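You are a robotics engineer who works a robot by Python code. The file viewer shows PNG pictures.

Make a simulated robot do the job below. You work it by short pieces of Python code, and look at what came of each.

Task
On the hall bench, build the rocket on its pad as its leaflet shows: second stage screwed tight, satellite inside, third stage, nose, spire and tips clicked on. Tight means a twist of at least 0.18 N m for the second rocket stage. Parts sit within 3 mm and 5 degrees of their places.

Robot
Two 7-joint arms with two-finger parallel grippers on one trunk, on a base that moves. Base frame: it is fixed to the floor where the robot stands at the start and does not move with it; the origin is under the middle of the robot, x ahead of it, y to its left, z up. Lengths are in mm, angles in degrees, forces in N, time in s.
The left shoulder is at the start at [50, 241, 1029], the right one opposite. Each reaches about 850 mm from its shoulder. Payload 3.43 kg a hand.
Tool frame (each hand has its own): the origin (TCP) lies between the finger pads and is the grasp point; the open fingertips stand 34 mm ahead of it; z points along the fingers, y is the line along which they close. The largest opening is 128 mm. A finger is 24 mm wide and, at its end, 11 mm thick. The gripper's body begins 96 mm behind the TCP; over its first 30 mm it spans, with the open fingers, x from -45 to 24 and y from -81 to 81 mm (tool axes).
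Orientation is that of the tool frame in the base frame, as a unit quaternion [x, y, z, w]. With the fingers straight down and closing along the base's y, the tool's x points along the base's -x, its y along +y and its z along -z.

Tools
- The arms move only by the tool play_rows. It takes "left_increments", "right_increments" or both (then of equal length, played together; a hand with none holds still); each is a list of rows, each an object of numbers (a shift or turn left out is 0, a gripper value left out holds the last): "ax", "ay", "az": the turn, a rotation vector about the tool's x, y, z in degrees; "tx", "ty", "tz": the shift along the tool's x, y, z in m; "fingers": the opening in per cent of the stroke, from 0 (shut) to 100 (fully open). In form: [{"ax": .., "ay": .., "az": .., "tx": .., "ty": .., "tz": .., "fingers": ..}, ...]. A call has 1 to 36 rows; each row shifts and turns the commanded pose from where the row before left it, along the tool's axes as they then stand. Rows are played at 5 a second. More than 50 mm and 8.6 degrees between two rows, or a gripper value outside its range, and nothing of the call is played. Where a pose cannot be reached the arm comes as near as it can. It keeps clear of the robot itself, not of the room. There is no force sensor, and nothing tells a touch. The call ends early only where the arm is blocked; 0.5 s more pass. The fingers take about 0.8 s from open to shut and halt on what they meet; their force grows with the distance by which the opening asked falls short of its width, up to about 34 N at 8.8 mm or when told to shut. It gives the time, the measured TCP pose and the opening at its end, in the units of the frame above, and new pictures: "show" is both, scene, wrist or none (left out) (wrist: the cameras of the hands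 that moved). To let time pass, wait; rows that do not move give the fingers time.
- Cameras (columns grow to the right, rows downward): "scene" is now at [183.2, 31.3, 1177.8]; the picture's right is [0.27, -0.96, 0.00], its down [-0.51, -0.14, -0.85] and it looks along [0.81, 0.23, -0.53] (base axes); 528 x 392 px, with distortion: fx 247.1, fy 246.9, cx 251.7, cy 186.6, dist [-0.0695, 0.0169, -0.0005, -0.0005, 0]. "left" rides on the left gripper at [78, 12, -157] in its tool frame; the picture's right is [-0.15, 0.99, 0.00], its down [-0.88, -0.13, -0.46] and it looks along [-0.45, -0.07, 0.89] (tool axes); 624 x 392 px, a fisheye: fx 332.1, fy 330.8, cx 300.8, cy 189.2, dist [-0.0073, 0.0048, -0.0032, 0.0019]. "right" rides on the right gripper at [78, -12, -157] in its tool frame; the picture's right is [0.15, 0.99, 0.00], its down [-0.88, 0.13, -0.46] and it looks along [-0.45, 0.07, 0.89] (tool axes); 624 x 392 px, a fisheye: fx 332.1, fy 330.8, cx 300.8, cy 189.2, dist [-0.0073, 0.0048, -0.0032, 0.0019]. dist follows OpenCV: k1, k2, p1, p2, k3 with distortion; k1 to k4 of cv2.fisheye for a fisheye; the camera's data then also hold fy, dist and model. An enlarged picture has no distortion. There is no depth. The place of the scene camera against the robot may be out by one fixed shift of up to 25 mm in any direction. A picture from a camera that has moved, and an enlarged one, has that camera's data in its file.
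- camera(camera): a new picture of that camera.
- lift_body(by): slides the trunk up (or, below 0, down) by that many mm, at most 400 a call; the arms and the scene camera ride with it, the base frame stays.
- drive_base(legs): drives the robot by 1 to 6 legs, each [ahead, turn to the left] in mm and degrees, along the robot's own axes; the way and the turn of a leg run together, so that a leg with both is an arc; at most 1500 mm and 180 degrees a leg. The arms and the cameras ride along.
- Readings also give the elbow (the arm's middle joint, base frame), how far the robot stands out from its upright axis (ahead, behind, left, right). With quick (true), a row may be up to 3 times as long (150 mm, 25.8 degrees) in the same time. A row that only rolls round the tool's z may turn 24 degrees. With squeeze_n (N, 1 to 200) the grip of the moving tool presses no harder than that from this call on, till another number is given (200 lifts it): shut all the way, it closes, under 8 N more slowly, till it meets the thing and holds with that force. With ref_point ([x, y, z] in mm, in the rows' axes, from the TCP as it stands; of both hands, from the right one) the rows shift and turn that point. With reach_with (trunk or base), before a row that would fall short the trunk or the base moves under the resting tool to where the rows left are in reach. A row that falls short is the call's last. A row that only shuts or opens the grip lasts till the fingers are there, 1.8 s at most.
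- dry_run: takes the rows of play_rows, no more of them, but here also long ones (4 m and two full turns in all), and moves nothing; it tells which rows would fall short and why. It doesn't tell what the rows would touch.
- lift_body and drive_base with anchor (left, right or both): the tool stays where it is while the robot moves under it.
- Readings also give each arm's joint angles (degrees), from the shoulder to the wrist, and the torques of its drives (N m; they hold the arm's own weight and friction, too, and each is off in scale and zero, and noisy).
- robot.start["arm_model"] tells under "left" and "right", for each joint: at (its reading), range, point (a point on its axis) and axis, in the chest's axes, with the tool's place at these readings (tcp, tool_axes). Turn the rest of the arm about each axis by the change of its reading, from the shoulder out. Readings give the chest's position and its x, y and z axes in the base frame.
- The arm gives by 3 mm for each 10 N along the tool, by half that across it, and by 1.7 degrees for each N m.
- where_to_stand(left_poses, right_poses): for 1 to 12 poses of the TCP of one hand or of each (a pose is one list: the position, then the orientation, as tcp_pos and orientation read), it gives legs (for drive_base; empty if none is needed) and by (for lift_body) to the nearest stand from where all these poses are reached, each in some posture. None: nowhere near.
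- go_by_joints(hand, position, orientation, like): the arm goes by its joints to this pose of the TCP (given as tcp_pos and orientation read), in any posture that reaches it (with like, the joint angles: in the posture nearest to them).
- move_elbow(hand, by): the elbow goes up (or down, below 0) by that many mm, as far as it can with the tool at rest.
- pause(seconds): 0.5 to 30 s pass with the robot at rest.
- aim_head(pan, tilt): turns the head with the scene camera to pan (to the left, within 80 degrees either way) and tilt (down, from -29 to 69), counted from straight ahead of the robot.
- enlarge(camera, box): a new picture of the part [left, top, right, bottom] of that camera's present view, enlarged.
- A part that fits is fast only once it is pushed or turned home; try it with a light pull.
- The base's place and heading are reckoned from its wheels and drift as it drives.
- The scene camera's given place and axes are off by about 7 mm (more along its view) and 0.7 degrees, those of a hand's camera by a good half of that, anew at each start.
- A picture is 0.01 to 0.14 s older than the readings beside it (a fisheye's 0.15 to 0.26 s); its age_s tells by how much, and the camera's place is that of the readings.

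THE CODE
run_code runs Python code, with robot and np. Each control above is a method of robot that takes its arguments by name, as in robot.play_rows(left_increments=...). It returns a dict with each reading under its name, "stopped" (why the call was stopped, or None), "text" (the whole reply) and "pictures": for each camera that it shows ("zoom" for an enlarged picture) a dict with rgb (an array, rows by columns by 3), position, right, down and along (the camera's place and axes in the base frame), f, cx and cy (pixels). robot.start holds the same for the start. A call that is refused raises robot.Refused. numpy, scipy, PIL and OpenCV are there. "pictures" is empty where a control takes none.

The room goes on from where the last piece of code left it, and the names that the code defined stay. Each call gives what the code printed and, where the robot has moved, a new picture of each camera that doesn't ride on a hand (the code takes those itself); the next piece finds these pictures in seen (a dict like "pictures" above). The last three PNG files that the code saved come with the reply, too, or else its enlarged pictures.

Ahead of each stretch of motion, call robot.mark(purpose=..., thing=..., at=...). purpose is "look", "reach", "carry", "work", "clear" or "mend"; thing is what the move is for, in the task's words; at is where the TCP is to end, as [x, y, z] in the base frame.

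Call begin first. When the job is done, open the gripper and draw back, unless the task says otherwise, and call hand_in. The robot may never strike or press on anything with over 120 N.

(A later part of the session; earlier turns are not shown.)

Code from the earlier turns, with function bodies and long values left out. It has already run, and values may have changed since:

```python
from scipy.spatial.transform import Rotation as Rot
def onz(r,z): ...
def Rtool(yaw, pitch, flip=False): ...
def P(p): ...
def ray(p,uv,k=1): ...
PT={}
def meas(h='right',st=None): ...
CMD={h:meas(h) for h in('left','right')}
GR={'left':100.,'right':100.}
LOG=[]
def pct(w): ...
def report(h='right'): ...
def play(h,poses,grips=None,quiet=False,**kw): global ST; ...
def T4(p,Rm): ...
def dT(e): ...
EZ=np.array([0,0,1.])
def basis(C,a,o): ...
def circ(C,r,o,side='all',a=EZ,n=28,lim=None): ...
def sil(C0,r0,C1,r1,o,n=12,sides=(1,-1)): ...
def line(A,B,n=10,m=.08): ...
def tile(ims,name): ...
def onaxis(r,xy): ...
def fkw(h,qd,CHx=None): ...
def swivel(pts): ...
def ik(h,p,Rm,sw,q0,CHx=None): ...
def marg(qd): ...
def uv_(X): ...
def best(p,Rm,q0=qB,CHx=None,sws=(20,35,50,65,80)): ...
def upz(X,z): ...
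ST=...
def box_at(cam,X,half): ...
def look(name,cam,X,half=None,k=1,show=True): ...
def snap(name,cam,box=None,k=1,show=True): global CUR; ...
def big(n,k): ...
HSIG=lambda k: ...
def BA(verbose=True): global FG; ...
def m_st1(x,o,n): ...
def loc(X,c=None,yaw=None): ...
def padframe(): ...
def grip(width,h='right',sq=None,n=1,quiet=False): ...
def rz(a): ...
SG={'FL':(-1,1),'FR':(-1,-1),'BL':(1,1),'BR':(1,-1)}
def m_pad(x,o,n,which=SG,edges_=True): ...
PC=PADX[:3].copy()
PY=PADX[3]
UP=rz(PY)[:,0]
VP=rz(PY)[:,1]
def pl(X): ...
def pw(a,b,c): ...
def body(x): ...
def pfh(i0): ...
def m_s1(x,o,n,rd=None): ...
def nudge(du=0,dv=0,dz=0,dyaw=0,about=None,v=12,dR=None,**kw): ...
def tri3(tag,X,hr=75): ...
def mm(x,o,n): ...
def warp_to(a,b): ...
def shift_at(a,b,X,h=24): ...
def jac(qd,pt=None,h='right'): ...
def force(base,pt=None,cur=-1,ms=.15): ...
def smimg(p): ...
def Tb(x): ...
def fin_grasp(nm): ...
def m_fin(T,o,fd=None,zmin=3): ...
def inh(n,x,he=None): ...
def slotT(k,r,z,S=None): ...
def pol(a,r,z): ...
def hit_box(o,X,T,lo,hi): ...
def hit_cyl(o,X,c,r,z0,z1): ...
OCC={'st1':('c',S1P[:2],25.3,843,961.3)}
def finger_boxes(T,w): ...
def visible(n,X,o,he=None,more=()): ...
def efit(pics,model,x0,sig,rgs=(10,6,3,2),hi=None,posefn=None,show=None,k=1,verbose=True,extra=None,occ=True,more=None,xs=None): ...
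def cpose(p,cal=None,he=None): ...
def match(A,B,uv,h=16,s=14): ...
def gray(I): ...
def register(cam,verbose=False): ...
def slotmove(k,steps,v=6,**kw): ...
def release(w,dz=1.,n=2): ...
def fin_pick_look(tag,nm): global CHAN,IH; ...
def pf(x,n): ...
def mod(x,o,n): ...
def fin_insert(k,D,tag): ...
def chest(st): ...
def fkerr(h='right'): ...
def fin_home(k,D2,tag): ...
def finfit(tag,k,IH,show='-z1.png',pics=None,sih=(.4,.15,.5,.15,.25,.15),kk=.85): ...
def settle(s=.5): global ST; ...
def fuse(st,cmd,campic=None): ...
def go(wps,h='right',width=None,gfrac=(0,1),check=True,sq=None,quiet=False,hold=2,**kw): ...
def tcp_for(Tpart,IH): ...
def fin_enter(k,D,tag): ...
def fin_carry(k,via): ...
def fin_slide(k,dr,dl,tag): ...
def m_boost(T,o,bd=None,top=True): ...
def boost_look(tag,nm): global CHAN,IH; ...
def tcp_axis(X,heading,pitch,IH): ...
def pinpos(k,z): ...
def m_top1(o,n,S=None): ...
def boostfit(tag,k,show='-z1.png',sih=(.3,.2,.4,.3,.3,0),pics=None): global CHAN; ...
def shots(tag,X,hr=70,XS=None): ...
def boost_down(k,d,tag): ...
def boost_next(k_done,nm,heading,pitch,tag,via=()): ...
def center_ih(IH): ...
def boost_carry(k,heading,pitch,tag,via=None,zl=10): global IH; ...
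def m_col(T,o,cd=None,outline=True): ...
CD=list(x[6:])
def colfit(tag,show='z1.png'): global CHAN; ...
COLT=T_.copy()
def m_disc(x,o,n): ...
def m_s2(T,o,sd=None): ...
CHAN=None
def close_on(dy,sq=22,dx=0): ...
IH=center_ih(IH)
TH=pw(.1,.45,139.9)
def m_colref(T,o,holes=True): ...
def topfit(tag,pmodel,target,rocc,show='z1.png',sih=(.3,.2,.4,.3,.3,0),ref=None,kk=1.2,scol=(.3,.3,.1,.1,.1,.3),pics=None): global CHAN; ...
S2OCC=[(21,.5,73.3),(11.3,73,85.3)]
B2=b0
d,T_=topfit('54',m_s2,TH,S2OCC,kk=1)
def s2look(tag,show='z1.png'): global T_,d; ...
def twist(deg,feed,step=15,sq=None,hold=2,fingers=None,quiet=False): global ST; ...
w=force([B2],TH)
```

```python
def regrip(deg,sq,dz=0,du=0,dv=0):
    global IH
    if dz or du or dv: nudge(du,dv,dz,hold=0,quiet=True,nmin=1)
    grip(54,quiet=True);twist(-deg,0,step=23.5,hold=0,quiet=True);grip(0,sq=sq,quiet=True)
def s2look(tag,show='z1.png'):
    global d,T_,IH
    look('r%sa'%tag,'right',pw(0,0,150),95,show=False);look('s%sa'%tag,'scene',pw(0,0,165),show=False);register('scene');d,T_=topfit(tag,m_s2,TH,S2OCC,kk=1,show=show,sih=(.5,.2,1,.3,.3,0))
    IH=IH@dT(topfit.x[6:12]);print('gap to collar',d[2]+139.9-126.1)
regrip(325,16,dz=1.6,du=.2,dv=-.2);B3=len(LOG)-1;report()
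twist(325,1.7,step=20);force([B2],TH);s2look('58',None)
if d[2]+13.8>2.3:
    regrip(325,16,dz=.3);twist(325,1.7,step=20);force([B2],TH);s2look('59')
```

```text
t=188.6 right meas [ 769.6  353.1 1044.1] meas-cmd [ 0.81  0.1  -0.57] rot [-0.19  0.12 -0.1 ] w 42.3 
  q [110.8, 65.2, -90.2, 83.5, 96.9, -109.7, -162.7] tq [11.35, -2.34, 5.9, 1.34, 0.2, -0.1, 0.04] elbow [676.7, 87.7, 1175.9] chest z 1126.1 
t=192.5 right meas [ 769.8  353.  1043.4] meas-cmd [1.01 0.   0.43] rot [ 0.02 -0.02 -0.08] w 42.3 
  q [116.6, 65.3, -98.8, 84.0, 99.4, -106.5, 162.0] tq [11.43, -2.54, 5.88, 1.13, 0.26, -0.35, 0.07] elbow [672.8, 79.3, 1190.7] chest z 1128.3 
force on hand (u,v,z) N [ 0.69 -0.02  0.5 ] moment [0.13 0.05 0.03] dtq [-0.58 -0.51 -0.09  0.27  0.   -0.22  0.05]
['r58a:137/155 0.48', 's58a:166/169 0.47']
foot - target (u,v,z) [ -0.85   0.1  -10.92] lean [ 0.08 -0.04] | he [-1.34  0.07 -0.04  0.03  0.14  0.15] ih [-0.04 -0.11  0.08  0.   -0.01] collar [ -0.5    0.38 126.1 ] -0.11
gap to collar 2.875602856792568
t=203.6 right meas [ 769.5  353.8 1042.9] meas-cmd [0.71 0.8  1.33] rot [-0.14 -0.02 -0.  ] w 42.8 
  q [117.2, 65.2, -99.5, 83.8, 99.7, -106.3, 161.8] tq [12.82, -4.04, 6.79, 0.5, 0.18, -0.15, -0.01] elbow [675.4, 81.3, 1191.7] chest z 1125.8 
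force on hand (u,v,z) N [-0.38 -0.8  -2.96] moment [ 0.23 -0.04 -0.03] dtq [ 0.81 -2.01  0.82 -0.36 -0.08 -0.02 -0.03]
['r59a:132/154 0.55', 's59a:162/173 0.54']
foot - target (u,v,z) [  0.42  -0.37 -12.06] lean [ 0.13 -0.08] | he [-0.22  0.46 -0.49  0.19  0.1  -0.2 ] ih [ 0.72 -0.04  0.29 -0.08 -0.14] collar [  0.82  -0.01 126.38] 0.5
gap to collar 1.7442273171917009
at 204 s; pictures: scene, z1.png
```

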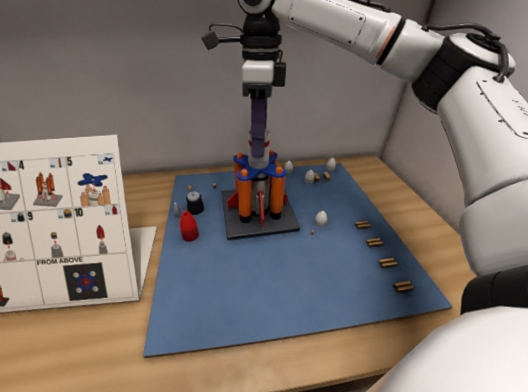

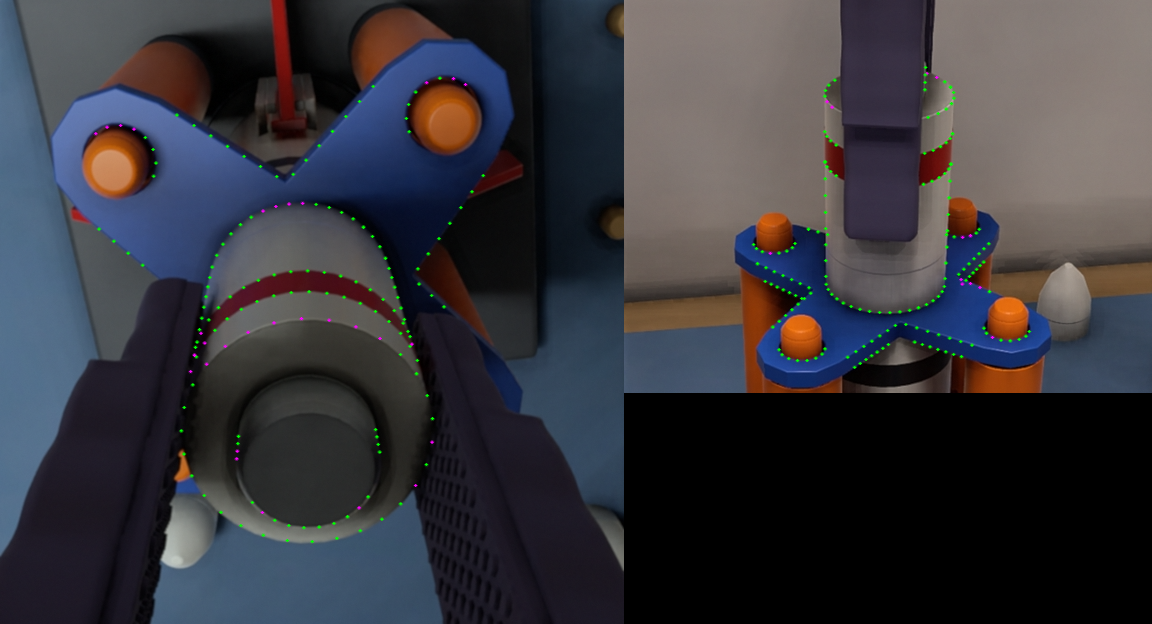

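```python
regrip(325,12,dz=-1.1,du=-.5)
nudge(0,0,-.8,hold=0,quiet=True,nmin=1)
twist(210,1.1,step=18);force([B2],TH);s2look('60');print('collar z',pl((COLT@dT(topfit.x[12:18]))[:3,3]))
```

```text
t=214.0 right meas [ 768.   352.  1039.5] meas-cmd [-0.31 -0.84  0.93] rot [-0.03  0.2   0.02] w 43.2 
  q [114.0, 65.5, -95.6, 84.1, 98.4, -107.3, 47.1] tq [9.36, -2.08, 4.59, 1.44, 0.56, -0.1, 0.29] elbow [674.0, 84.1, 1185.3] chest z 1126.2 
force on hand (u,v,z) N [ 1.32 -1.21  5.76] moment [0.08 0.06 0.22] dtq [-2.65 -0.05 -1.38  0.58  0.3   0.03  0.27]
['r60a:141/162 0.45', 's60a:189/192 0.42']
foot - target (u,v,z) [ -0.73   0.14 -13.08] lean [-0.1   0.05] | he [-1.4   0.34  0.85 -0.03  0.04  0.24] ih [ 0.77 -0.09  0.79  0.04 -0.2 ] collar [ -0.54   0.47 126.1 ] -0.13
gap to collar 0.7218187768365283
collar z [ -0.54   0.47 126.1 ]
at 214 s; pictures: scene, z1.png
```

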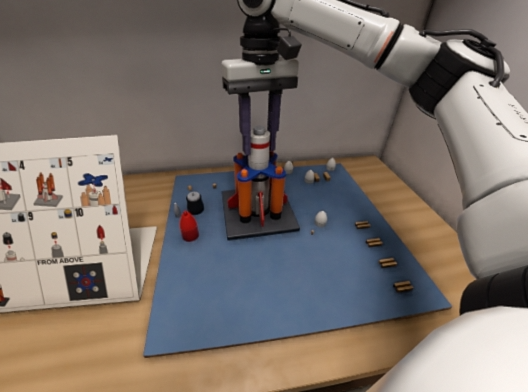

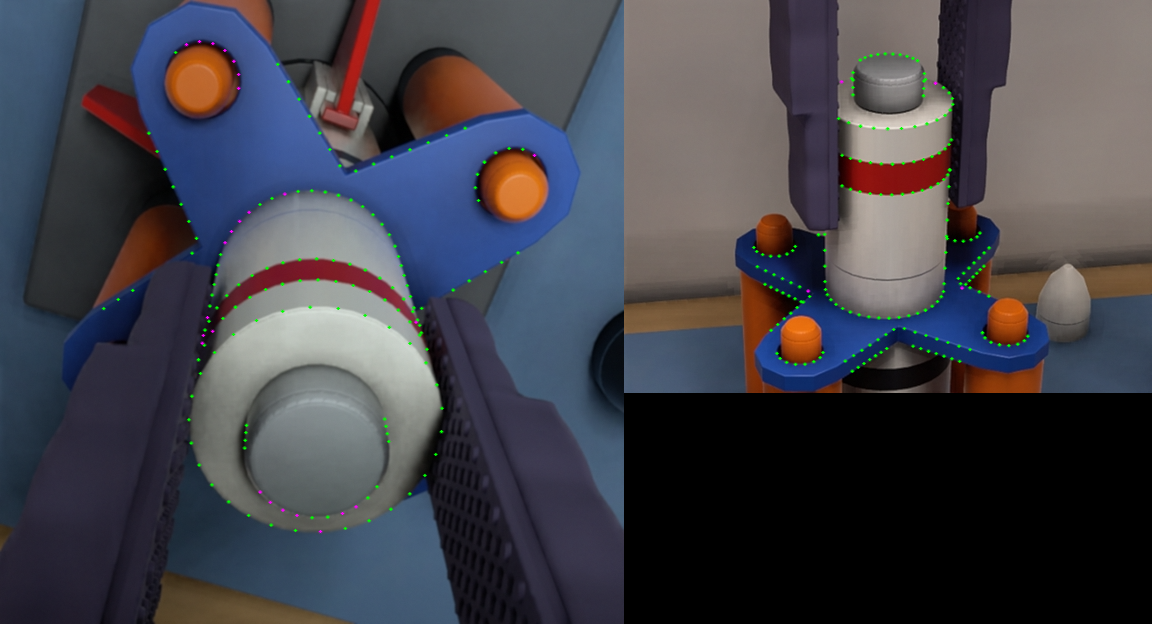

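```python
base7=np.mean([l[4][6] for l in LOG[:B2+1]]);print('baseline j7',base7,np.std([l[4][6] for l in LOG[:B2+1]]),[l[4][6] for l in LOG[B2:]])
ts=[]
for i in range(3): settle();ts.append(ST['right_joint torques'][6])
print(ts)
twist(8,0,step=4);ts=[ST['right_joint torques'][6]]
for i in range(2): settle();ts.append(ST['right_joint torques'][6])
print(ts)
look('r61a','right',pw(0,0,150),95,show=False);look('s61a','scene',pw(0,0,165),show=False);tile(['r60a','r61a'],'z1.png')
```

```text
baseline j7 0.018701298701298705 0.03510099156295995 [0.02, 0.02, 0.03, 0.04, 0.07, 0.07, -0.04, 0.03, 0.09, 0.04, 0.07, 0.0, 0.01, 0.06, 0.04, -0.01, 0.08, 0.05, 0.03, 0.05, -0.01, 0.29]
[0.2, 0.21, 0.21]
t=216.8 right meas [ 767.5  351.8 1039.5] meas-cmd [-0.81 -1.04  0.93] rot [ 0.02 -0.02  0.04] w 42.4 
  q [116.0, 65.6, -98.1, 84.3, 99.2, -106.5, 55.0] tq [9.22, -1.28, 4.07, 0.76, -0.09, -0.31, 0.15] elbow [675.8, 81.5, 1186.5] chest z 1125.3 
[0.15, 0.15, 0.15]
at 218 s; pictures: scene, z1.png
```

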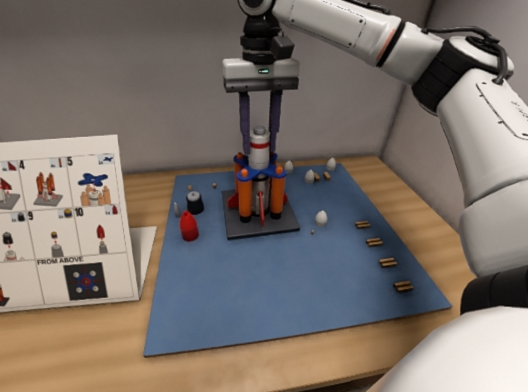

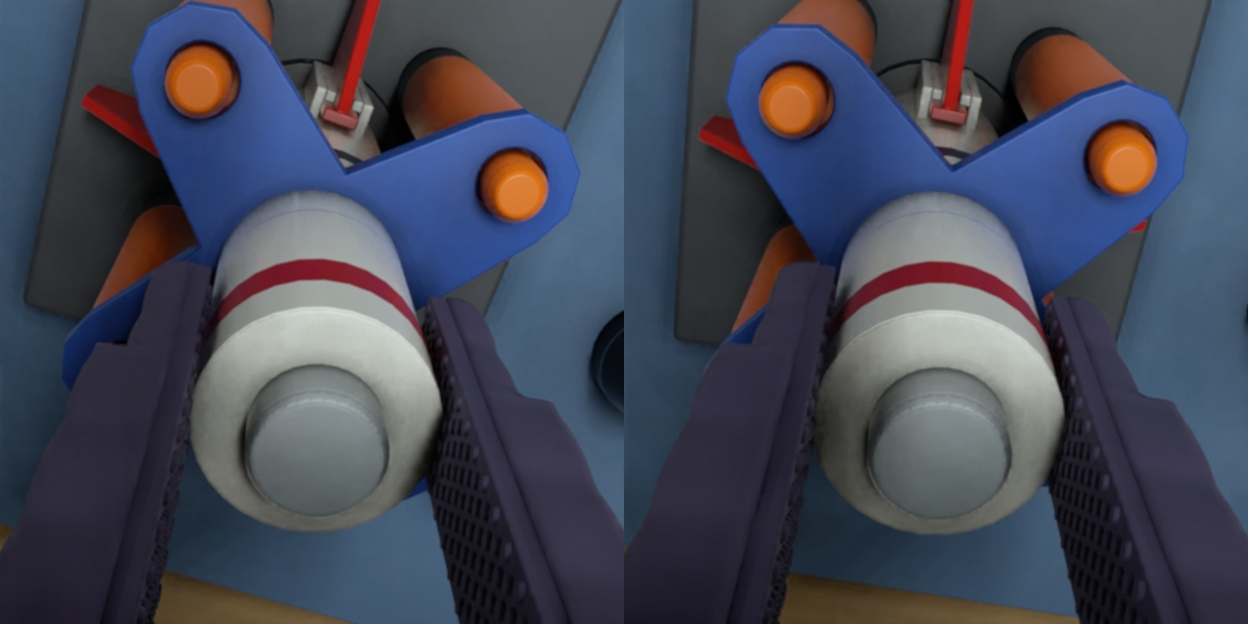

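```python
grip(0,sq=22,quiet=True);print('after squeeze',ST['right_gripper_width'],ST['right_joint torques'][6])
for i in range(3):
    twist(4,0,step=2,hold=1,quiet=True);t7=ST['right_joint torques'][6];print(ST['right_gripper_width'],t7,ST['right_joint angles'][6],np.degrees(Rot.from_matrix(meas()[1]@CMD['right'][1].T).as_rotvec()))
    if t7>.36: break
s2look('62');register('scene',1)
```

```text
after squeeze 42.5 0.08
42.6 0.7 58.2 [ 0.05 -0.25  0.91]
['r62a:134/151 0.38', 's62a:195/196 0.46']
foot - target (u,v,z) [ -0.57  -0.09 -13.  ] lean [-0.21  0.05] | he [-0.99  0.49  0.54 -0.1   0.05  0.14] ih [0.38 0.11 0.27 0.04 0.12] collar [ -0.47   0.36 126.12] -0.25
gap to collar 0.8035442878452272
scene reg [-0.38  0.03 -2.36 -0.01 -0.01  0.01] 7 [-0.11  0.12 -0.14  0.14  0.15 -0.12  0.1   0.06 -0.05 -0.27  0.08  0.06 -0.05 -0.13]
at 219 s; pictures: scene, z1.png
```

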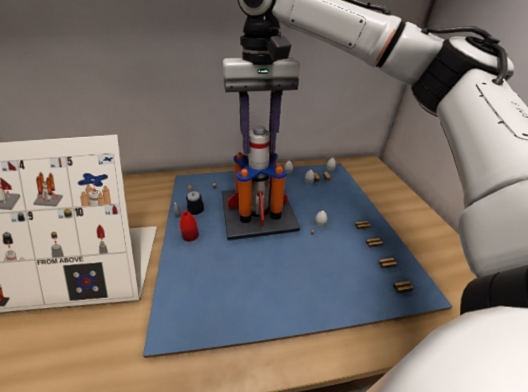

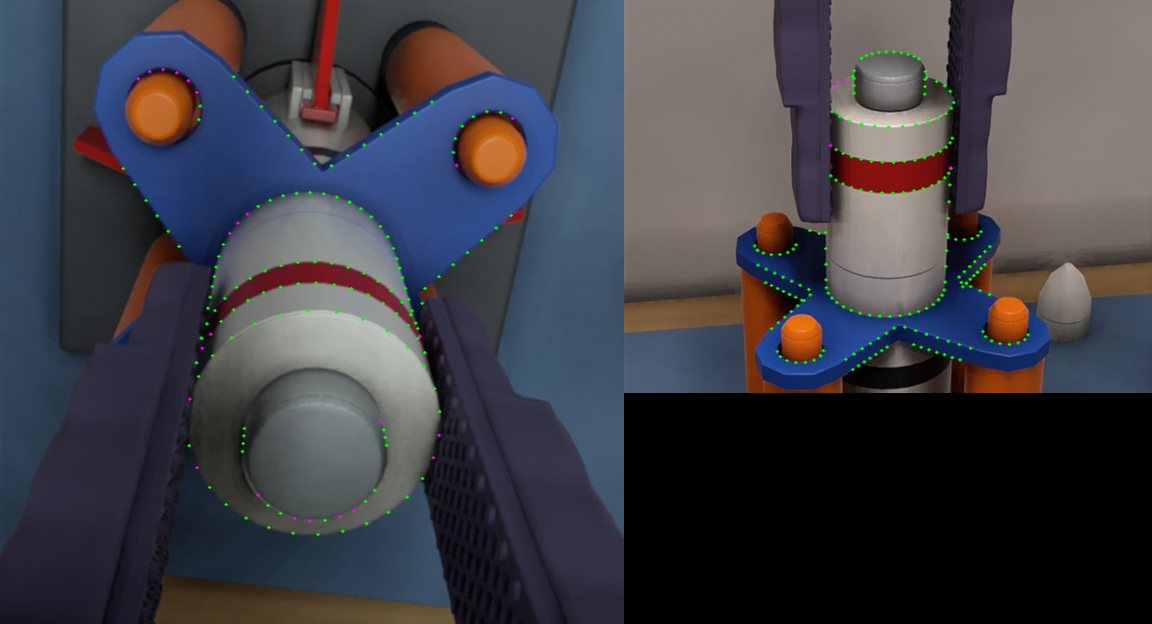

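```python
S2T=T_.copy();COLT=COLT@dT(topfit.x[12:18]);OCC['s2']=('c',S2T[:2,3],21.2,969,1043);OCC['s2b']=('c',S2T[:2,3],11.3,1043,1055)
look('s62t','scene',pw(140,-190,0),k=2);look('s62f','scene',pw(-66,-142,0),show=False)
def prof(n,uvs,k,c):
    out=[]
    for uv in uvs:
        o,dd=ray(n,uv,k);X=onaxis((o,dd),c);out.append((round(X[2]-830.3,1),round(np.hypot(*(X[:2]-c[:2])),1)))
    return out
```

```text
at 219 s; pictures: s62t.png
```

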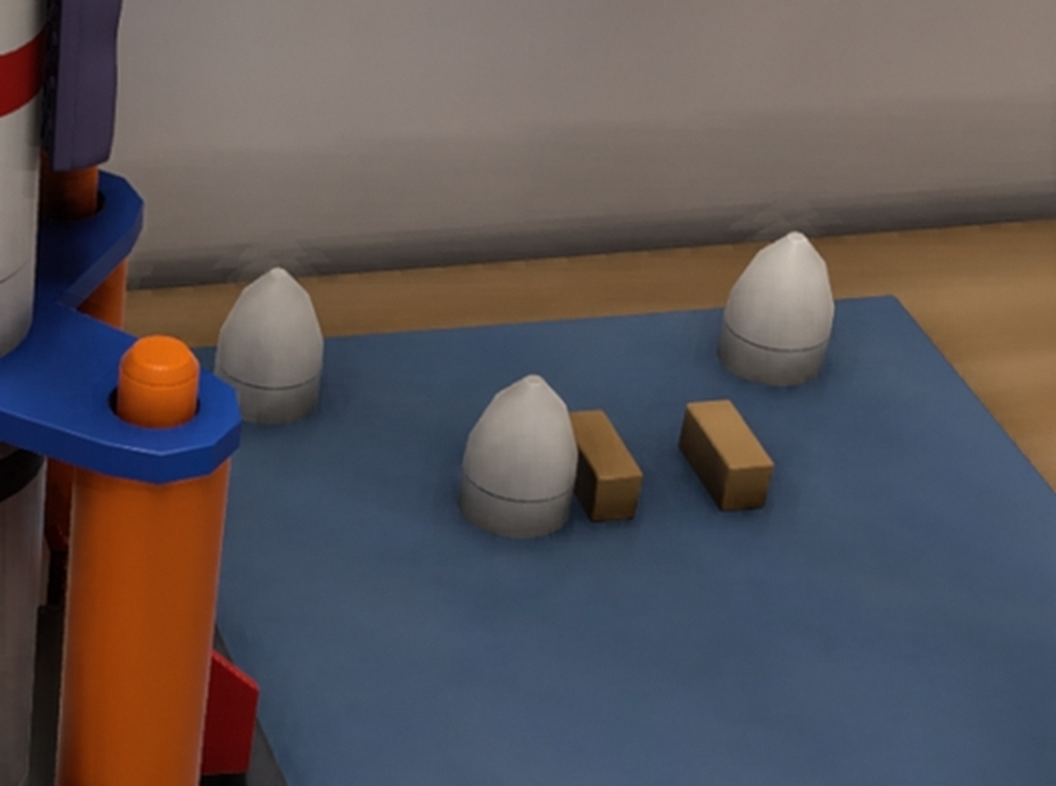

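```python
TD=[14.,12.,16.,10.,28.,2.3,38.]
def m_tip(T,o,td=None):
    r,zs,zc,r1,z1,r2,H=TD if td is None else td;a=T[:3,2];W=lambda z:T[:3,3]+a*z
    e1,e2,Dd=basis(W(0),a,o);el=np.degrees(np.arctan2((o-W(20))@a,Dd))
    cs=[circ(W(0),r,o,'near',a,n=18),circ(W(zs),r,o,'near',a,n=16,lim=(-65,65))]+sil(W(1),r,W(zc),r,o,n=5)
    if el<62: cs+=sil(W(zc),r,W(z1),r1,o,n=6)
    else: cs+=[circ(W(zc),r,o,'far',a,n=8,lim=(100,125)),circ(W(zc),r,o,'far',a,n=8,lim=(235,260))]
    if el<45: cs+=sil(W(z1),r1,W(H),r2,o,n=6)+[circ(W(H),r2,o,'far',a,n=4,lim=(140,220))]
    else: cs+=[circ(W(H),r2,o,'all',a,n=8)]
    return cs
TP={}
TP['B']=upz(PT['tipB'],830.3);TP['A']=upz(PT['tipA'],830.5);TP['F']=upz(PT['tipF'],830);TP['C']=onz(ray('s62t',(794,238),2),830+38);TP['C'][2]=830.2
def mt(x,o,n):
    nm={'s62f':'F','r5c':'F','r6c':'F'}.get(n);ks=[nm] if nm else ['B','A','C'] if n=='s62t' else ['B','A']
    return sum([m_tip(T4([x[7+2*'BACF'.index(k)],x[8+2*'BACF'.index(k)],TP[k][2]],np.eye(3)),o,x[:7]) for k in ks],[])
x=efit(['s62t','r6d','s62f','r5d','r6c'],mt,TD+[v for k in 'BACF' for v in TP[k][:2]],[1,2,3,2,3,1,2]+[2]*8,rgs=(10,7,5,3,2),occ=False,show='z1.png',k=.53);TD=list(x[:7])
for i,k in enumerate('BACF'): TP[k][:2]=x[7+2*i:9+2*i];print(k,TP[k],pl(TP[k]))
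```

```text
fit [  14.05   11.26   15.85    9.14   29.22    2.31   36.91  928.7   220.44  969.85  284.5  1010.88  149.91  753.08  197.19] 
 sd [0.04 0.09 0.25 0.18 0.37 0.06 0.11 0.06 0.05 0.06 0.06 0.23 0.12 0.07 0.07] ['s62t:203/210 0.46', 'r6d:114/123 0.57', 's62f:61/70 0.59', 'r5d:112/123 0.47', 'r6c:38/61 0.59']
B [928.7  220.44 830.3 ] [ 107.53 -176.96  -12.91]
A [969.85 284.5  830.5 ] [ 167.07 -129.5   -12.71]
C [1010.88  149.91  830.2 ] [ 162.71 -270.14  -13.01]
F [753.08 197.19 830.  ] [ -66.26 -142.59  -13.21]
at 219 s; pictures: z1.png
```

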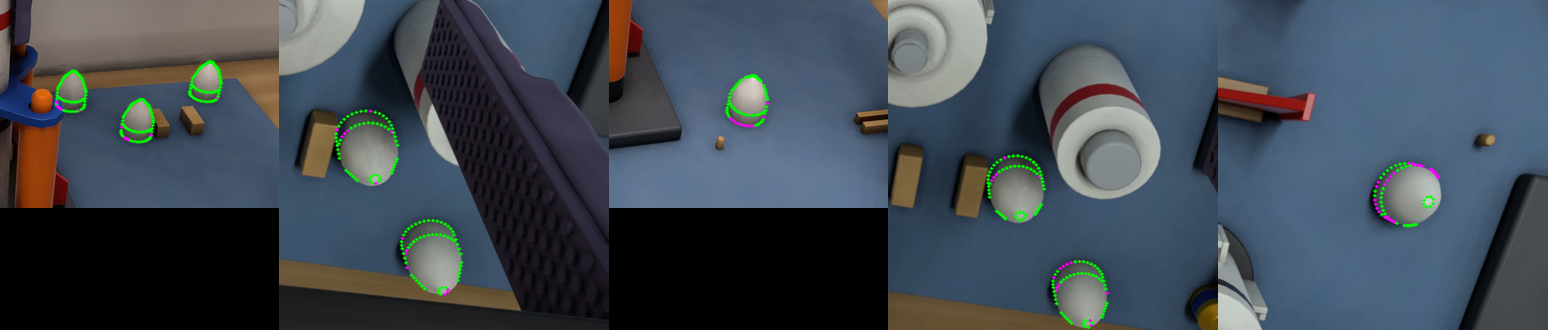

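```python
def part_look(tag,pmodel,X0,hr=60,kk=.9,sp=(.8,.8,.5),scene=True):
    global IH,CHAN
    CHAN=None;look('r%sa'%tag,'right',X0+[0,0,18],hr,show=False);look('s%sa'%tag,'scene',X0+[0,0,30],show=False);register('scene')
    pics=['r%sa'%tag]+(['s%sa'%tag] if scene else [])
    x=efit(pics,lambda x,o,n:pmodel(Tb(x),o),np.r_[X0,0,0,0,[0]*6],[*sp,.1,.1,0,1.,1.,1.,.2,.2,.2],rgs=(24,16,10,6,3,2),hi=6,show='z1.png',verbose=1,k=kk)
    IH=inh('r%sa'%tag,x,x[6:]);print('foot in hand',IH[:3,3],'axis',IH[:3,2],'pos',pl(x[:3]),'he',x[6:])
p,Rm=CMD['right'];robot.mark(purpose='clear',thing='second stage',at=list(p-UP*50))
grip(58,quiet=True)
g=TP['F']+[0,0,37.5];Rg=Rtool(100,90);robot.mark(purpose='reach',thing='tip',at=list(g))
q1=p+Rm[:,0]*52+[0,0,6]
go([(q1,None),(pw(-85,-70,1040-PC[2]),Rtool(50,90)),(upz(g,960),Rg),(g,None)],width=44,gfrac=(.4,.7),blend=10)
part_look('63',m_tip,TP['F'])
```

```text
t=224.4 right meas [752.6 196.  868. ] meas-cmd [-0.48 -1.19  0.5 ] rot [ 0.07  0.09 -0.18] w 44.0 
  q [105.2, 99.0, -107.6, 109.3, 86.9, -88.3, -33.3] tq [5.17, -1.42, 6.35, 2.06, 0.24, -0.15, 0.03] elbow [613.3, -68.6, 1113.9] chest z 1127.3 
['r63a:50/59 0.53', 's63a:28/29 0.41']
foot in hand [-1.4  -0.18 39.18] axis [ 0.  0. -1.] pos [ -66.09 -142.42  -13.52] he [-0.44 -0.57  1.16 -0.12  0.18  0.  ]
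at 224 s; pictures: scene, z1.png
```

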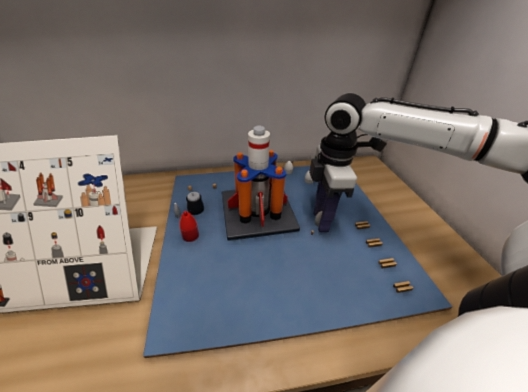

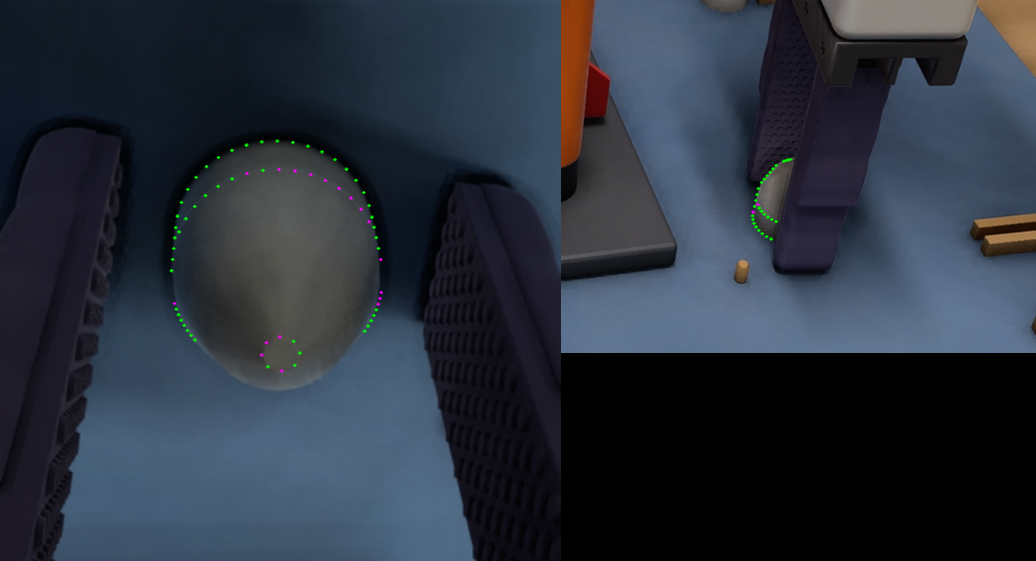

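```python
def m_pin(X,o,zt):
    W=lambda z:np.r_[X[:2],PC[2]+z];el=np.degrees(np.arctan2(o[2]-PC[2]-zt,np.hypot(*(o[:2]-X[:2]))))
    return sil(W(128),6.95,W(zt-4.5),6.95,o,n=5)+[circ(W(zt),5.,o,'all',n=14)] if el<50 else [circ(W(zt),5.,o,'all',n=14),circ(W(zt-4),6.95,o,'far',n=10)]
def pinfit(ps,ks=SG):
    def mod(x,o,n): return sum([m_pin(pinpos(k,0)+UP*x[2*i]+VP*x[2*i+1],o,x[8]) for i,k in enumerate(SG) if k in ks],[])+m_colref(COLT,o,False)
    sv_={k:OCC.pop(k) for k in list(OCC) if k.startswith('pin')}
    x=efit(ps,mod,np.r_[np.zeros(8),138,np.zeros(6)],[.7]*8+[1.]+[1,1,1,.2,.2,.2],rgs=(12,8,5,3,2),hi=9,verbose=1,show='z2.png');OCC.update(sv_);print(x)
    return {k:pinpos(k,126.1)+UP*x[2*i]+VP*x[2*i+1] for i,k in enumerate(SG)},x[8]
PIN,ZPIN=pinfit(['r62a','s62a'])
def close_on(dx=0,dy=0,dz=0,sq=22):
    global IH
    p,Rm=CMD['right'];p2=p+Rm@[dx,dy,0]+[0,0,dz];IH=IH.copy();IH[:3,3]-=Rm.T@(p2-p);play('right',[(p2,Rm),(p2,Rm)],[None,0],squeeze_n=sq);IH=center_ih(IH)
close_on(-1,0,-1.5,sq=200)
TOCC=[(13.3,.5,16),(8.5,16,29)]
WO=np.array([.3,.6,0])
def tcp_axis(X,heading,pitch,IH):
    Rn=Rtool(heading,pitch);a=Rn@IH[:3,2];Rm=Rot.from_rotvec(np.cross(a,EZ)).as_matrix()@Rn;return np.array(X)-Rm@IH[:3,3]-WO,Rm
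def tip_carry(k,heading,pitch,via,tag):
    hv,Rh=tcp_axis(PIN[k]+[0,0,15],heading,pitch,IH);p=CMD['right'][0];out=(PIN[k]-pw(0,0,126.1))/52
    robot.mark(purpose='carry',thing='tip',at=list(hv-[0,0,15]))
    go([(p+[0,0,60],None)]+via+[(hv+out*14+[0,0,12],Rh),(hv,Rh)],v=30,blend=10)
    return tip_look(tag,k)
def tip_look(tag,k,show='z1.png',sih=(.4,.2,.6,.5,.5,0)):
    look('r%sa'%tag,'right',PIN[k]+[0,0,10],75,show=False);look('s%sa'%tag,'scene',pw(0,0,160),show=False);register('scene')
    return topfit(tag,m_tip,PIN[k],TOCC,show=show,sih=sih,kk=1.1,scol=(.15,.15,.05,.05,.05,.15))
d,T_=tip_carry('BR',PY+135,90,[(pw(-15,-125,1030-PC[2]),Rtool(125,90))],'64')
```

```text
['r62a:64/71 0.48', 's62a:136/148 0.35']
[ -0.16   0.23  -1.05   0.15  -0.08   0.06  -0.01   0.22 137.36  -1.05   0.34   0.34  -0.    -0.02   0.2 ]
t=225.6 right meas [752.6 197.5 866.2] meas-cmd [-0.31 -0.67  0.2 ] rot [ 0.16  0.01 -0.18] w 27.1 
  q [105.0, 98.8, -107.7, 109.3, 86.9, -87.8, -33.2] tq [5.27, -1.56, 6.34, 2.01, 0.27, -0.12, 0.02] elbow [614.3, -73.0, 1114.1] chest z 1127.3 
t=228.7 right meas [ 817.9  329.3 1020.6] meas-cmd [ 1.32 -0.65 -1.39] rot [-0.05  0.22 -0.33] w 27.1 
  q [111.3, 67.2, -96.2, 76.1, 94.9, -105.1, -88.7] tq [10.92, -3.29, 5.82, 0.96, 0.31, -0.19, -0.02] elbow [677.2, 76.5, 1176.3] chest z 1130.0 
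['r64a:58/63 0.64', 's64a:113/121 0.49']
foot - target (u,v,z) [ 1.85 -2.28 15.48] lean [-0.06  0.23] | he [-0.03 -0.28  1.21  0.05  0.02  0.04] ih [-0.77 -0.11  0.11  0.01  0.38] collar [ -0.43   0.31 126.13] 0.11
at 229 s; pictures: scene, z2.png, z1.png
```

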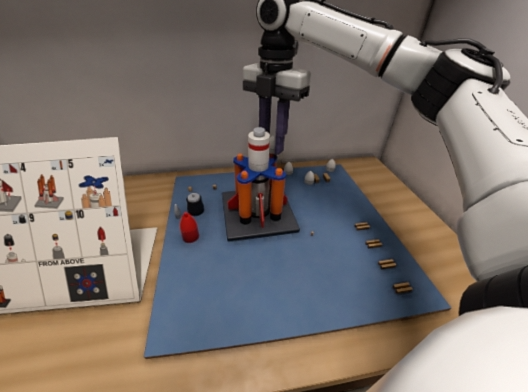

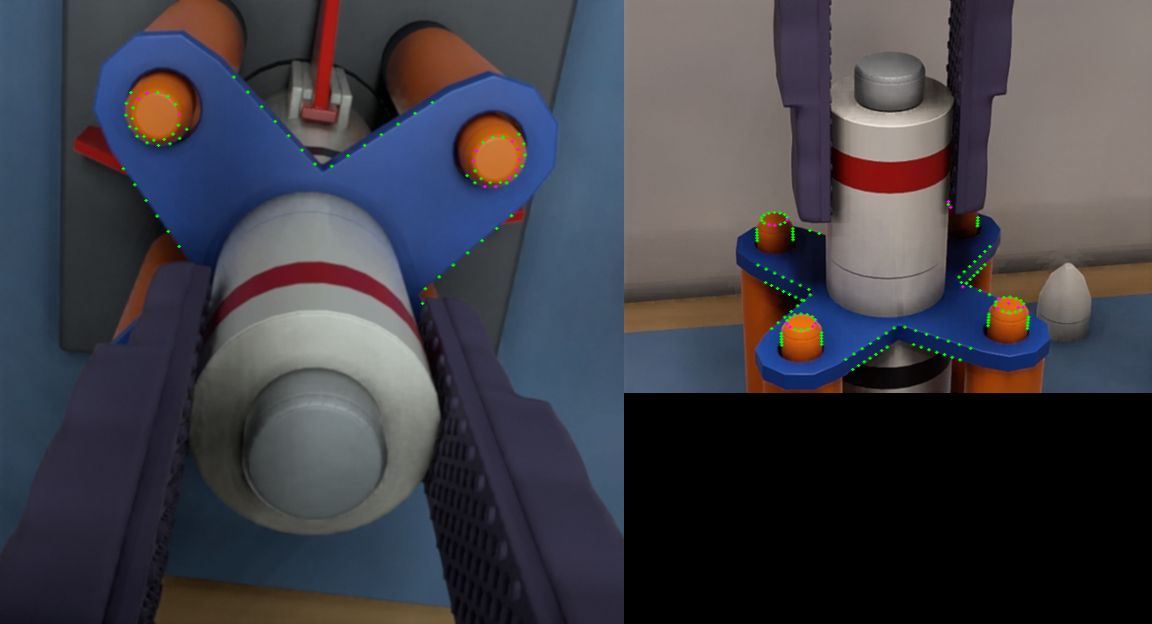

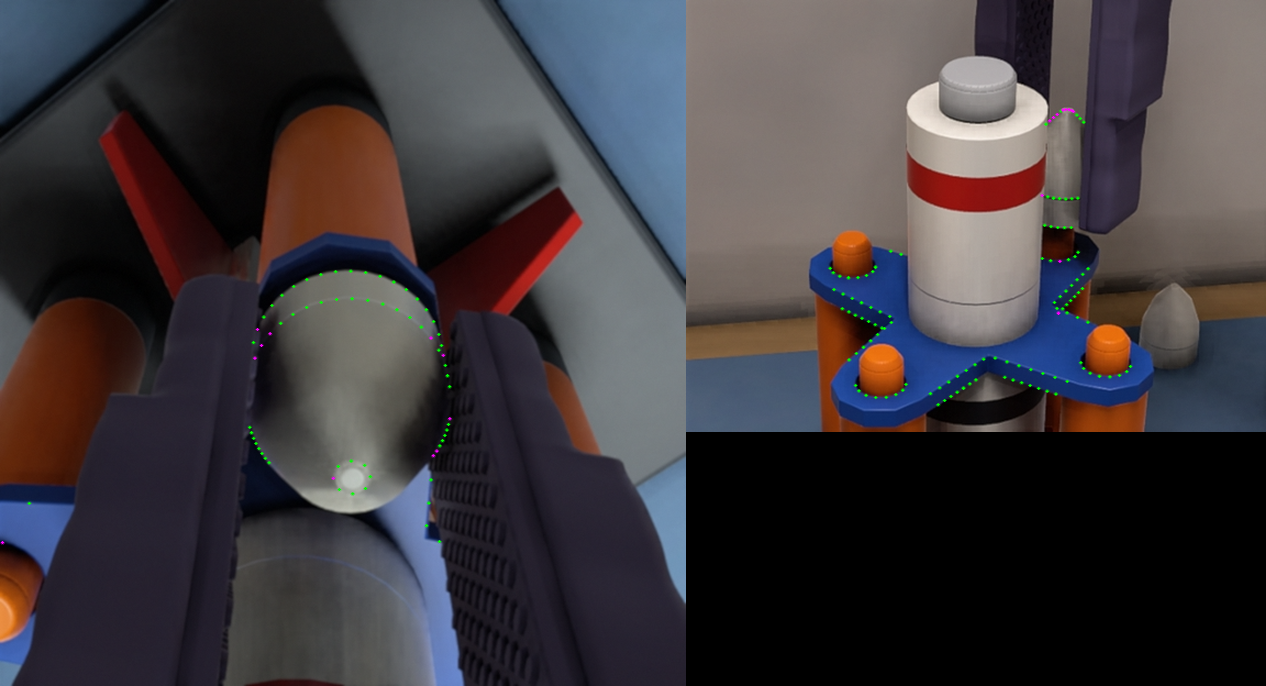

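```python
REND=15.8
def m_colref(T,o,holes=True,rend=None):
    Rr,rh,rc,rw,xa,ya,th=CD;W=lambda *p:T[:3,3]+T[:3,:3]@np.array(p,float);a=T[:3,2];cs=[];oc=T[:3,:3].T@(o-T[:3,3]);re=REND if rend is None else rend
    for k in range(4):
        Rk=rz(90*k)
        if holes: cs.append(circ(W(*Rk@[Rr,0,0]),rh,o,'near',a,n=8))
        segs=[(Rk@[rw*.7071,g*rw*.7071,0],Rk@[xa,g*ya,0],Rk@[.1,g,0],7) for g in(1,-1)]
        for t in(-90,-54,-18,18,54):
            v=lambda t:np.array([np.cos(np.radians(t)),np.sin(np.radians(t)),0]);segs.append((Rk@([Rr,0,0]+re*v(t)),Rk@([Rr,0,0]+re*v(t+36)),Rk@v(t+18),3))
        for A,B,nrm,n in segs:
            cs.append(line(W(*A),W(*B),n,.08 if n>3 else .2))
            if (oc-A)@nrm>.3*oc[2]: cs.append(line(W(*A-[0,0,th]),W(*B-[0,0,th]),n,.2))
    return cs
x=efit(['r51a','s51a'],lambda x,o,n:m_colref(T_0@dT(x[1:7]),o,True,x[0]),[15.8]+[0]*6,[1,.3,.3,.1,.1,.1,.3],rgs=(6,4,3,2),verbose=1) if (T_0:=COLT) is not None else 0;print(x);REND=x[0]
def ref_top(x,o,n):
    cs=m_s2(S2T,o)
    if P(n)['cam']=='right':
        for k in SG: cs+=[circ(pinpos(k,21.5),13.9,o,'near',n=10)]+sil(pinpos(k,22),13.9,PIN[k]-[0,0,10],13.9,o,n=8)
    return cs
def tip_look(tag,k,show='z1.png',sih=(.4,.2,.6,.5,.5,0),new=True):
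    if new: look('r%sa'%tag,'right',PIN[k]+[0,0,10],95,show=False);look('s%sa'%tag,'scene',pw(0,0,160),show=False);register('scene')
    return topfit(tag,m_tip,PIN[k],TOCC,show=show,sih=sih,kk=1.1,scol=(.1,.1,.05,.05,.05,.1),ref=ref_top)
OCC['s2']=('c',S2T[:2,3],21.2,970.6,1043)
d,T_=tip_look('65','BR')
```

```text
['r51a:89/102 0.55', 's51a:134/134 0.39']
[15.94  0.14  0.08 -0.12 -0.07  0.01  0.17]
['r65a:162/175 0.56', 's65a:300/309 0.44']
foot - target (u,v,z) [ 1.4  -2.06 15.87] lean [-0.28  0.39] | he [-0.86 -0.09  1.2  -0.03 -0.44 -0.21] ih [-0.83 -0.06  0.5   0.11  0.19] collar [ -0.41   0.31 126.14] 0.14
at 229 s; pictures: z1.png
```

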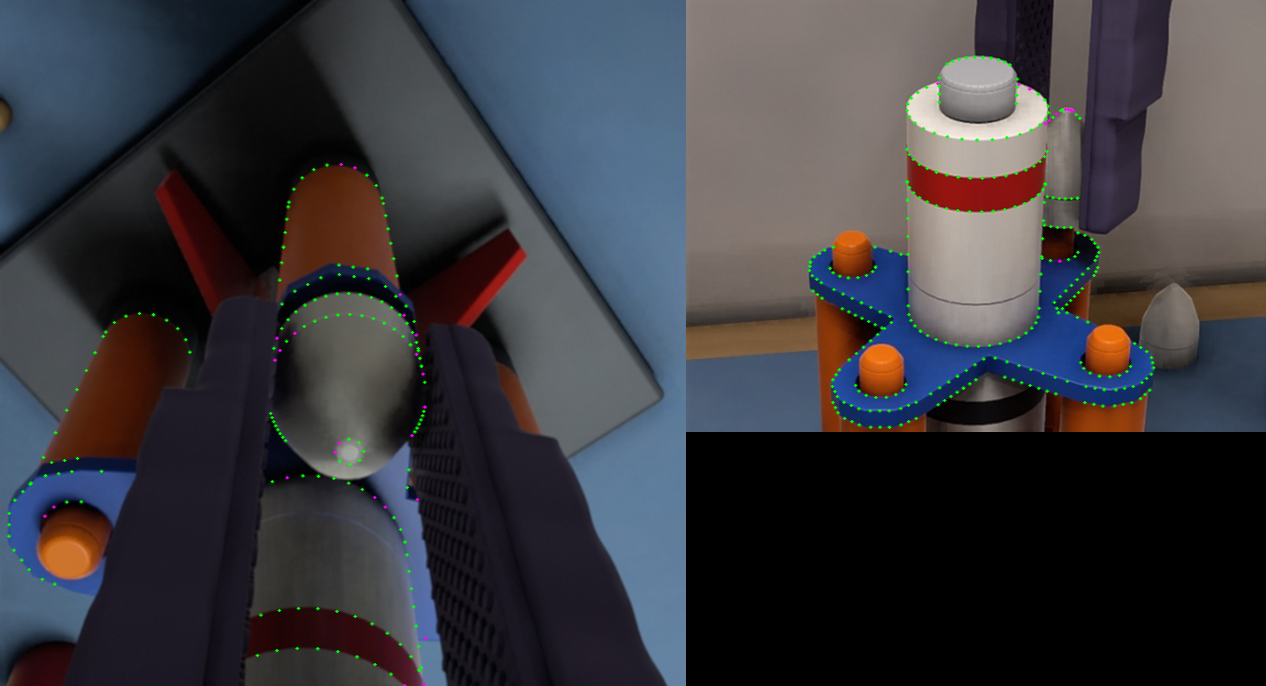

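```python
def tip_down(k,d,tag,zfirst=7):
    global BT
    BT=len(LOG)-1;p,Rm=CMD['right'];p1=p-UP*d[0]-VP*d[1]
    go([(p1-[0,0,d[2]-13],None),(p1-[0,0,d[2]-zfirst],None)],v=3,check=False,blend=1,hold=1,quiet=True);return force([BT],PIN[k]+[0,0,8])
w=tip_down('BR',d,'66')
if w[2]<4:
    nudge(0,0,-7,v=3);w=force([BT],PIN['BR']+[0,0,8])
d,T_=tip_look('66','BR')
```

```text
force on hand (u,v,z) N [-0.09 -0.27  1.84] moment [-0.04 -0.    0.  ] dtq [-0.74  0.24 -0.38  0.06  0.07  0.11  0.  ]
t=231.3 right meas [ 815.9  331.3 1009.9] meas-cmd [ 1.31 -0.16  3.79] rot [ 0.01 -0.03 -0.22] w 27.1 
  q [109.8, 67.6, -96.2, 77.5, 94.7, -103.5, -87.7] tq [7.37, -2.21, 3.49, 1.72, 0.67, 0.19, -0.02] elbow [679.0, 72.7, 1176.9] chest z 1130.3 
force on hand (u,v,z) N [ 0.38 -1.3   9.29] moment [-0.12  0.07 -0.  ] dtq [-3.55  1.08 -2.33  0.76  0.36  0.38  0.  ]
['r66a:153/180 0.60', 's66a:268/296 0.58']
foot - target (u,v,z) [-0.34  0.87  4.92] lean [-0.11  0.27] | he [-1.18 -0.09  2.07 -0.04 -0.02 -0.17] ih [-0.74 -0.04  0.4   0.04  0.17] collar [ -0.34   0.43 126.14] 0.2
at 231 s; pictures: scene, z1.png
```

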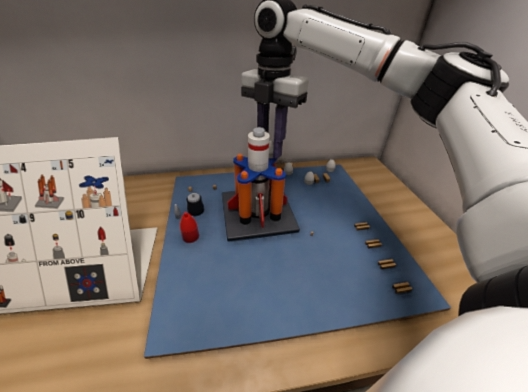

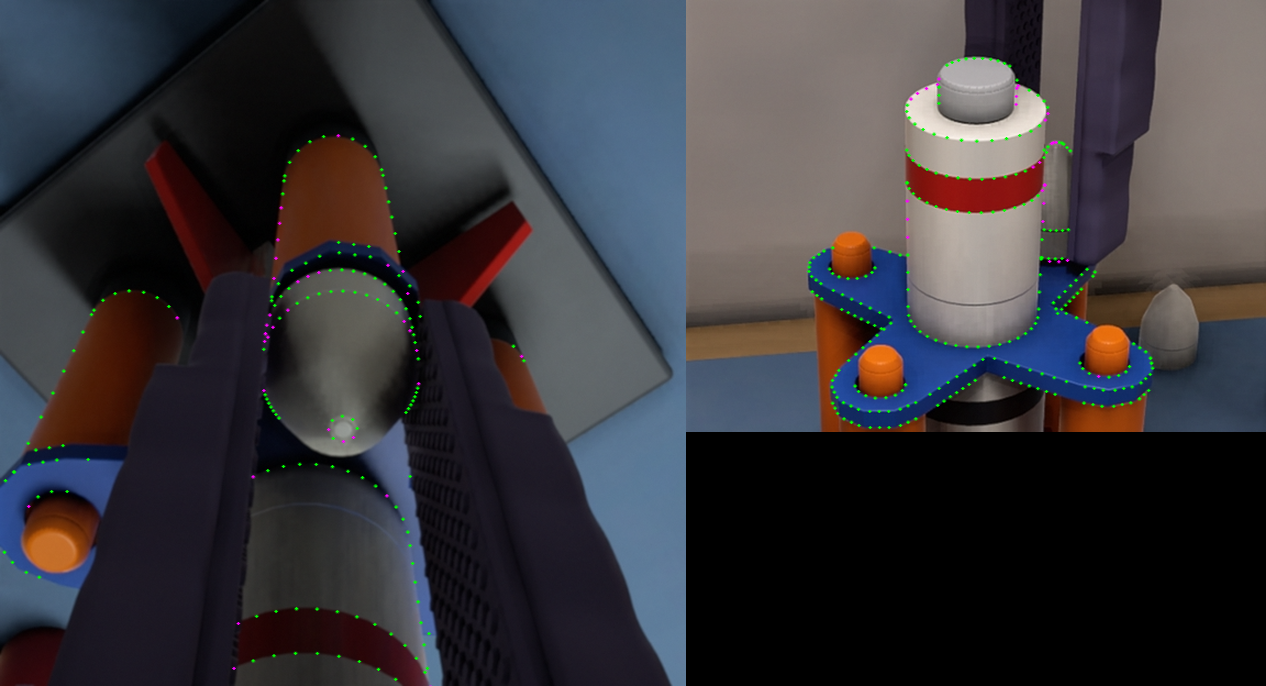

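```python
robot.mark(purpose='work',thing='tip',at=list(CMD['right'][0]-[0,0,4]))
nudge(.2,-.6,-3.5,v=2.5);w=force([BT],PIN['BR']+[0,0,8])
d,T_=tip_look('67','BR')
```

```text
t=232.4 right meas [ 815.2  330.7 1007.4] meas-cmd [ 0.23 -0.26  4.79] rot [ 0.04  0.08 -0.22] w 27.1 
  q [109.3, 67.9, -96.2, 77.7, 94.7, -103.0, -87.9] tq [7.29, -1.41, 3.1, 1.53, 0.35, 0.0, 0.02] elbow [676.8, 71.9, 1174.9] chest z 1130.3 
force on hand (u,v,z) N [0.14 0.1  9.57] moment [-0.14  0.09  0.03] dtq [-3.63  1.88 -2.72  0.57  0.04  0.19  0.04]
['r67a:159/172 0.57', 's67a:277/288 0.47']
foot - target (u,v,z) [-0.25  0.51  1.11] lean [-0.01  0.22] | he [-0.48 -0.12  1.88 -0.18 -0.11 -0.23] ih [-0.83 -0.08  0.6   0.04  0.1 ] collar [ -0.34   0.3  126.15] 0.15
at 232 s; pictures: scene, z1.png
```

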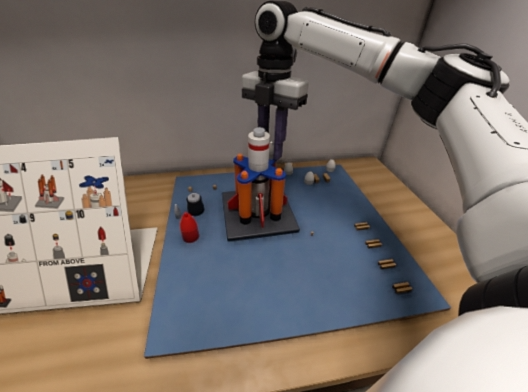

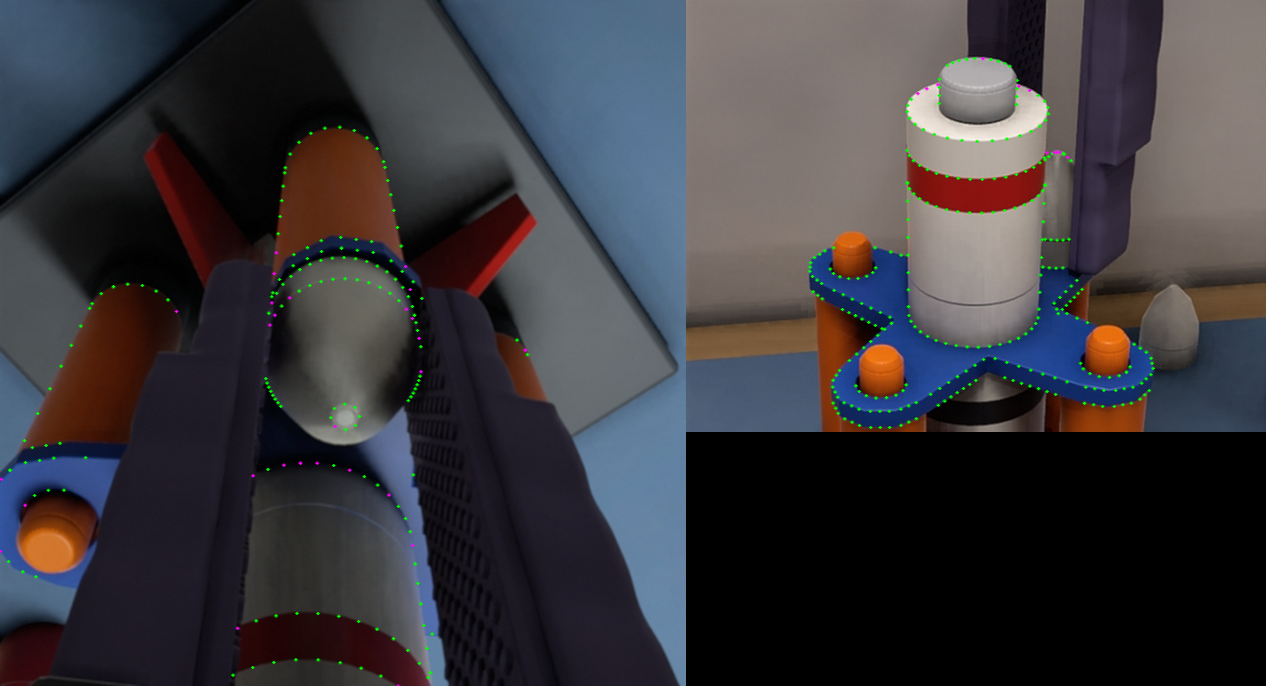

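```python
nudge(0,0,-3,v=2.5);w=force([BT],PIN['BR']+[0,0,8])
d,T_=tip_look('68','BR',show=None)
```

```text
t=233.5 right meas [ 815.4  330.5 1007.3] meas-cmd [ 0.43 -0.46  7.69] rot [ 0.29  0.14 -0.22] w 27.1 
  q [109.2, 67.9, -96.1, 77.6, 94.7, -102.9, -88.0] tq [5.77, -1.45, 1.94, 1.19, 0.17, 0.05, 0.03] elbow [676.8, 71.9, 1174.9] chest z 1130.3 
force on hand (u,v,z) N [-0.74  0.22 13.16] moment [-0.1   0.04  0.04] dtq [-5.15  1.84 -3.88  0.23 -0.14  0.24  0.05]
['r68a:163/175 0.57', 's68a:276/289 0.46']
foot - target (u,v,z) [-0.13  0.23  0.9 ] lean [-0.13  0.04] | he [-0.46 -0.44  2.58 -0.17 -0.12 -0.24] ih [-0.82 -0.06  0.53 -0.02  0.14] collar [ -0.35   0.32 126.16] 0.15
at 234 s; pictures: scene, 756_zoom.png, 757_zoom.png, 758_zoom.png
```

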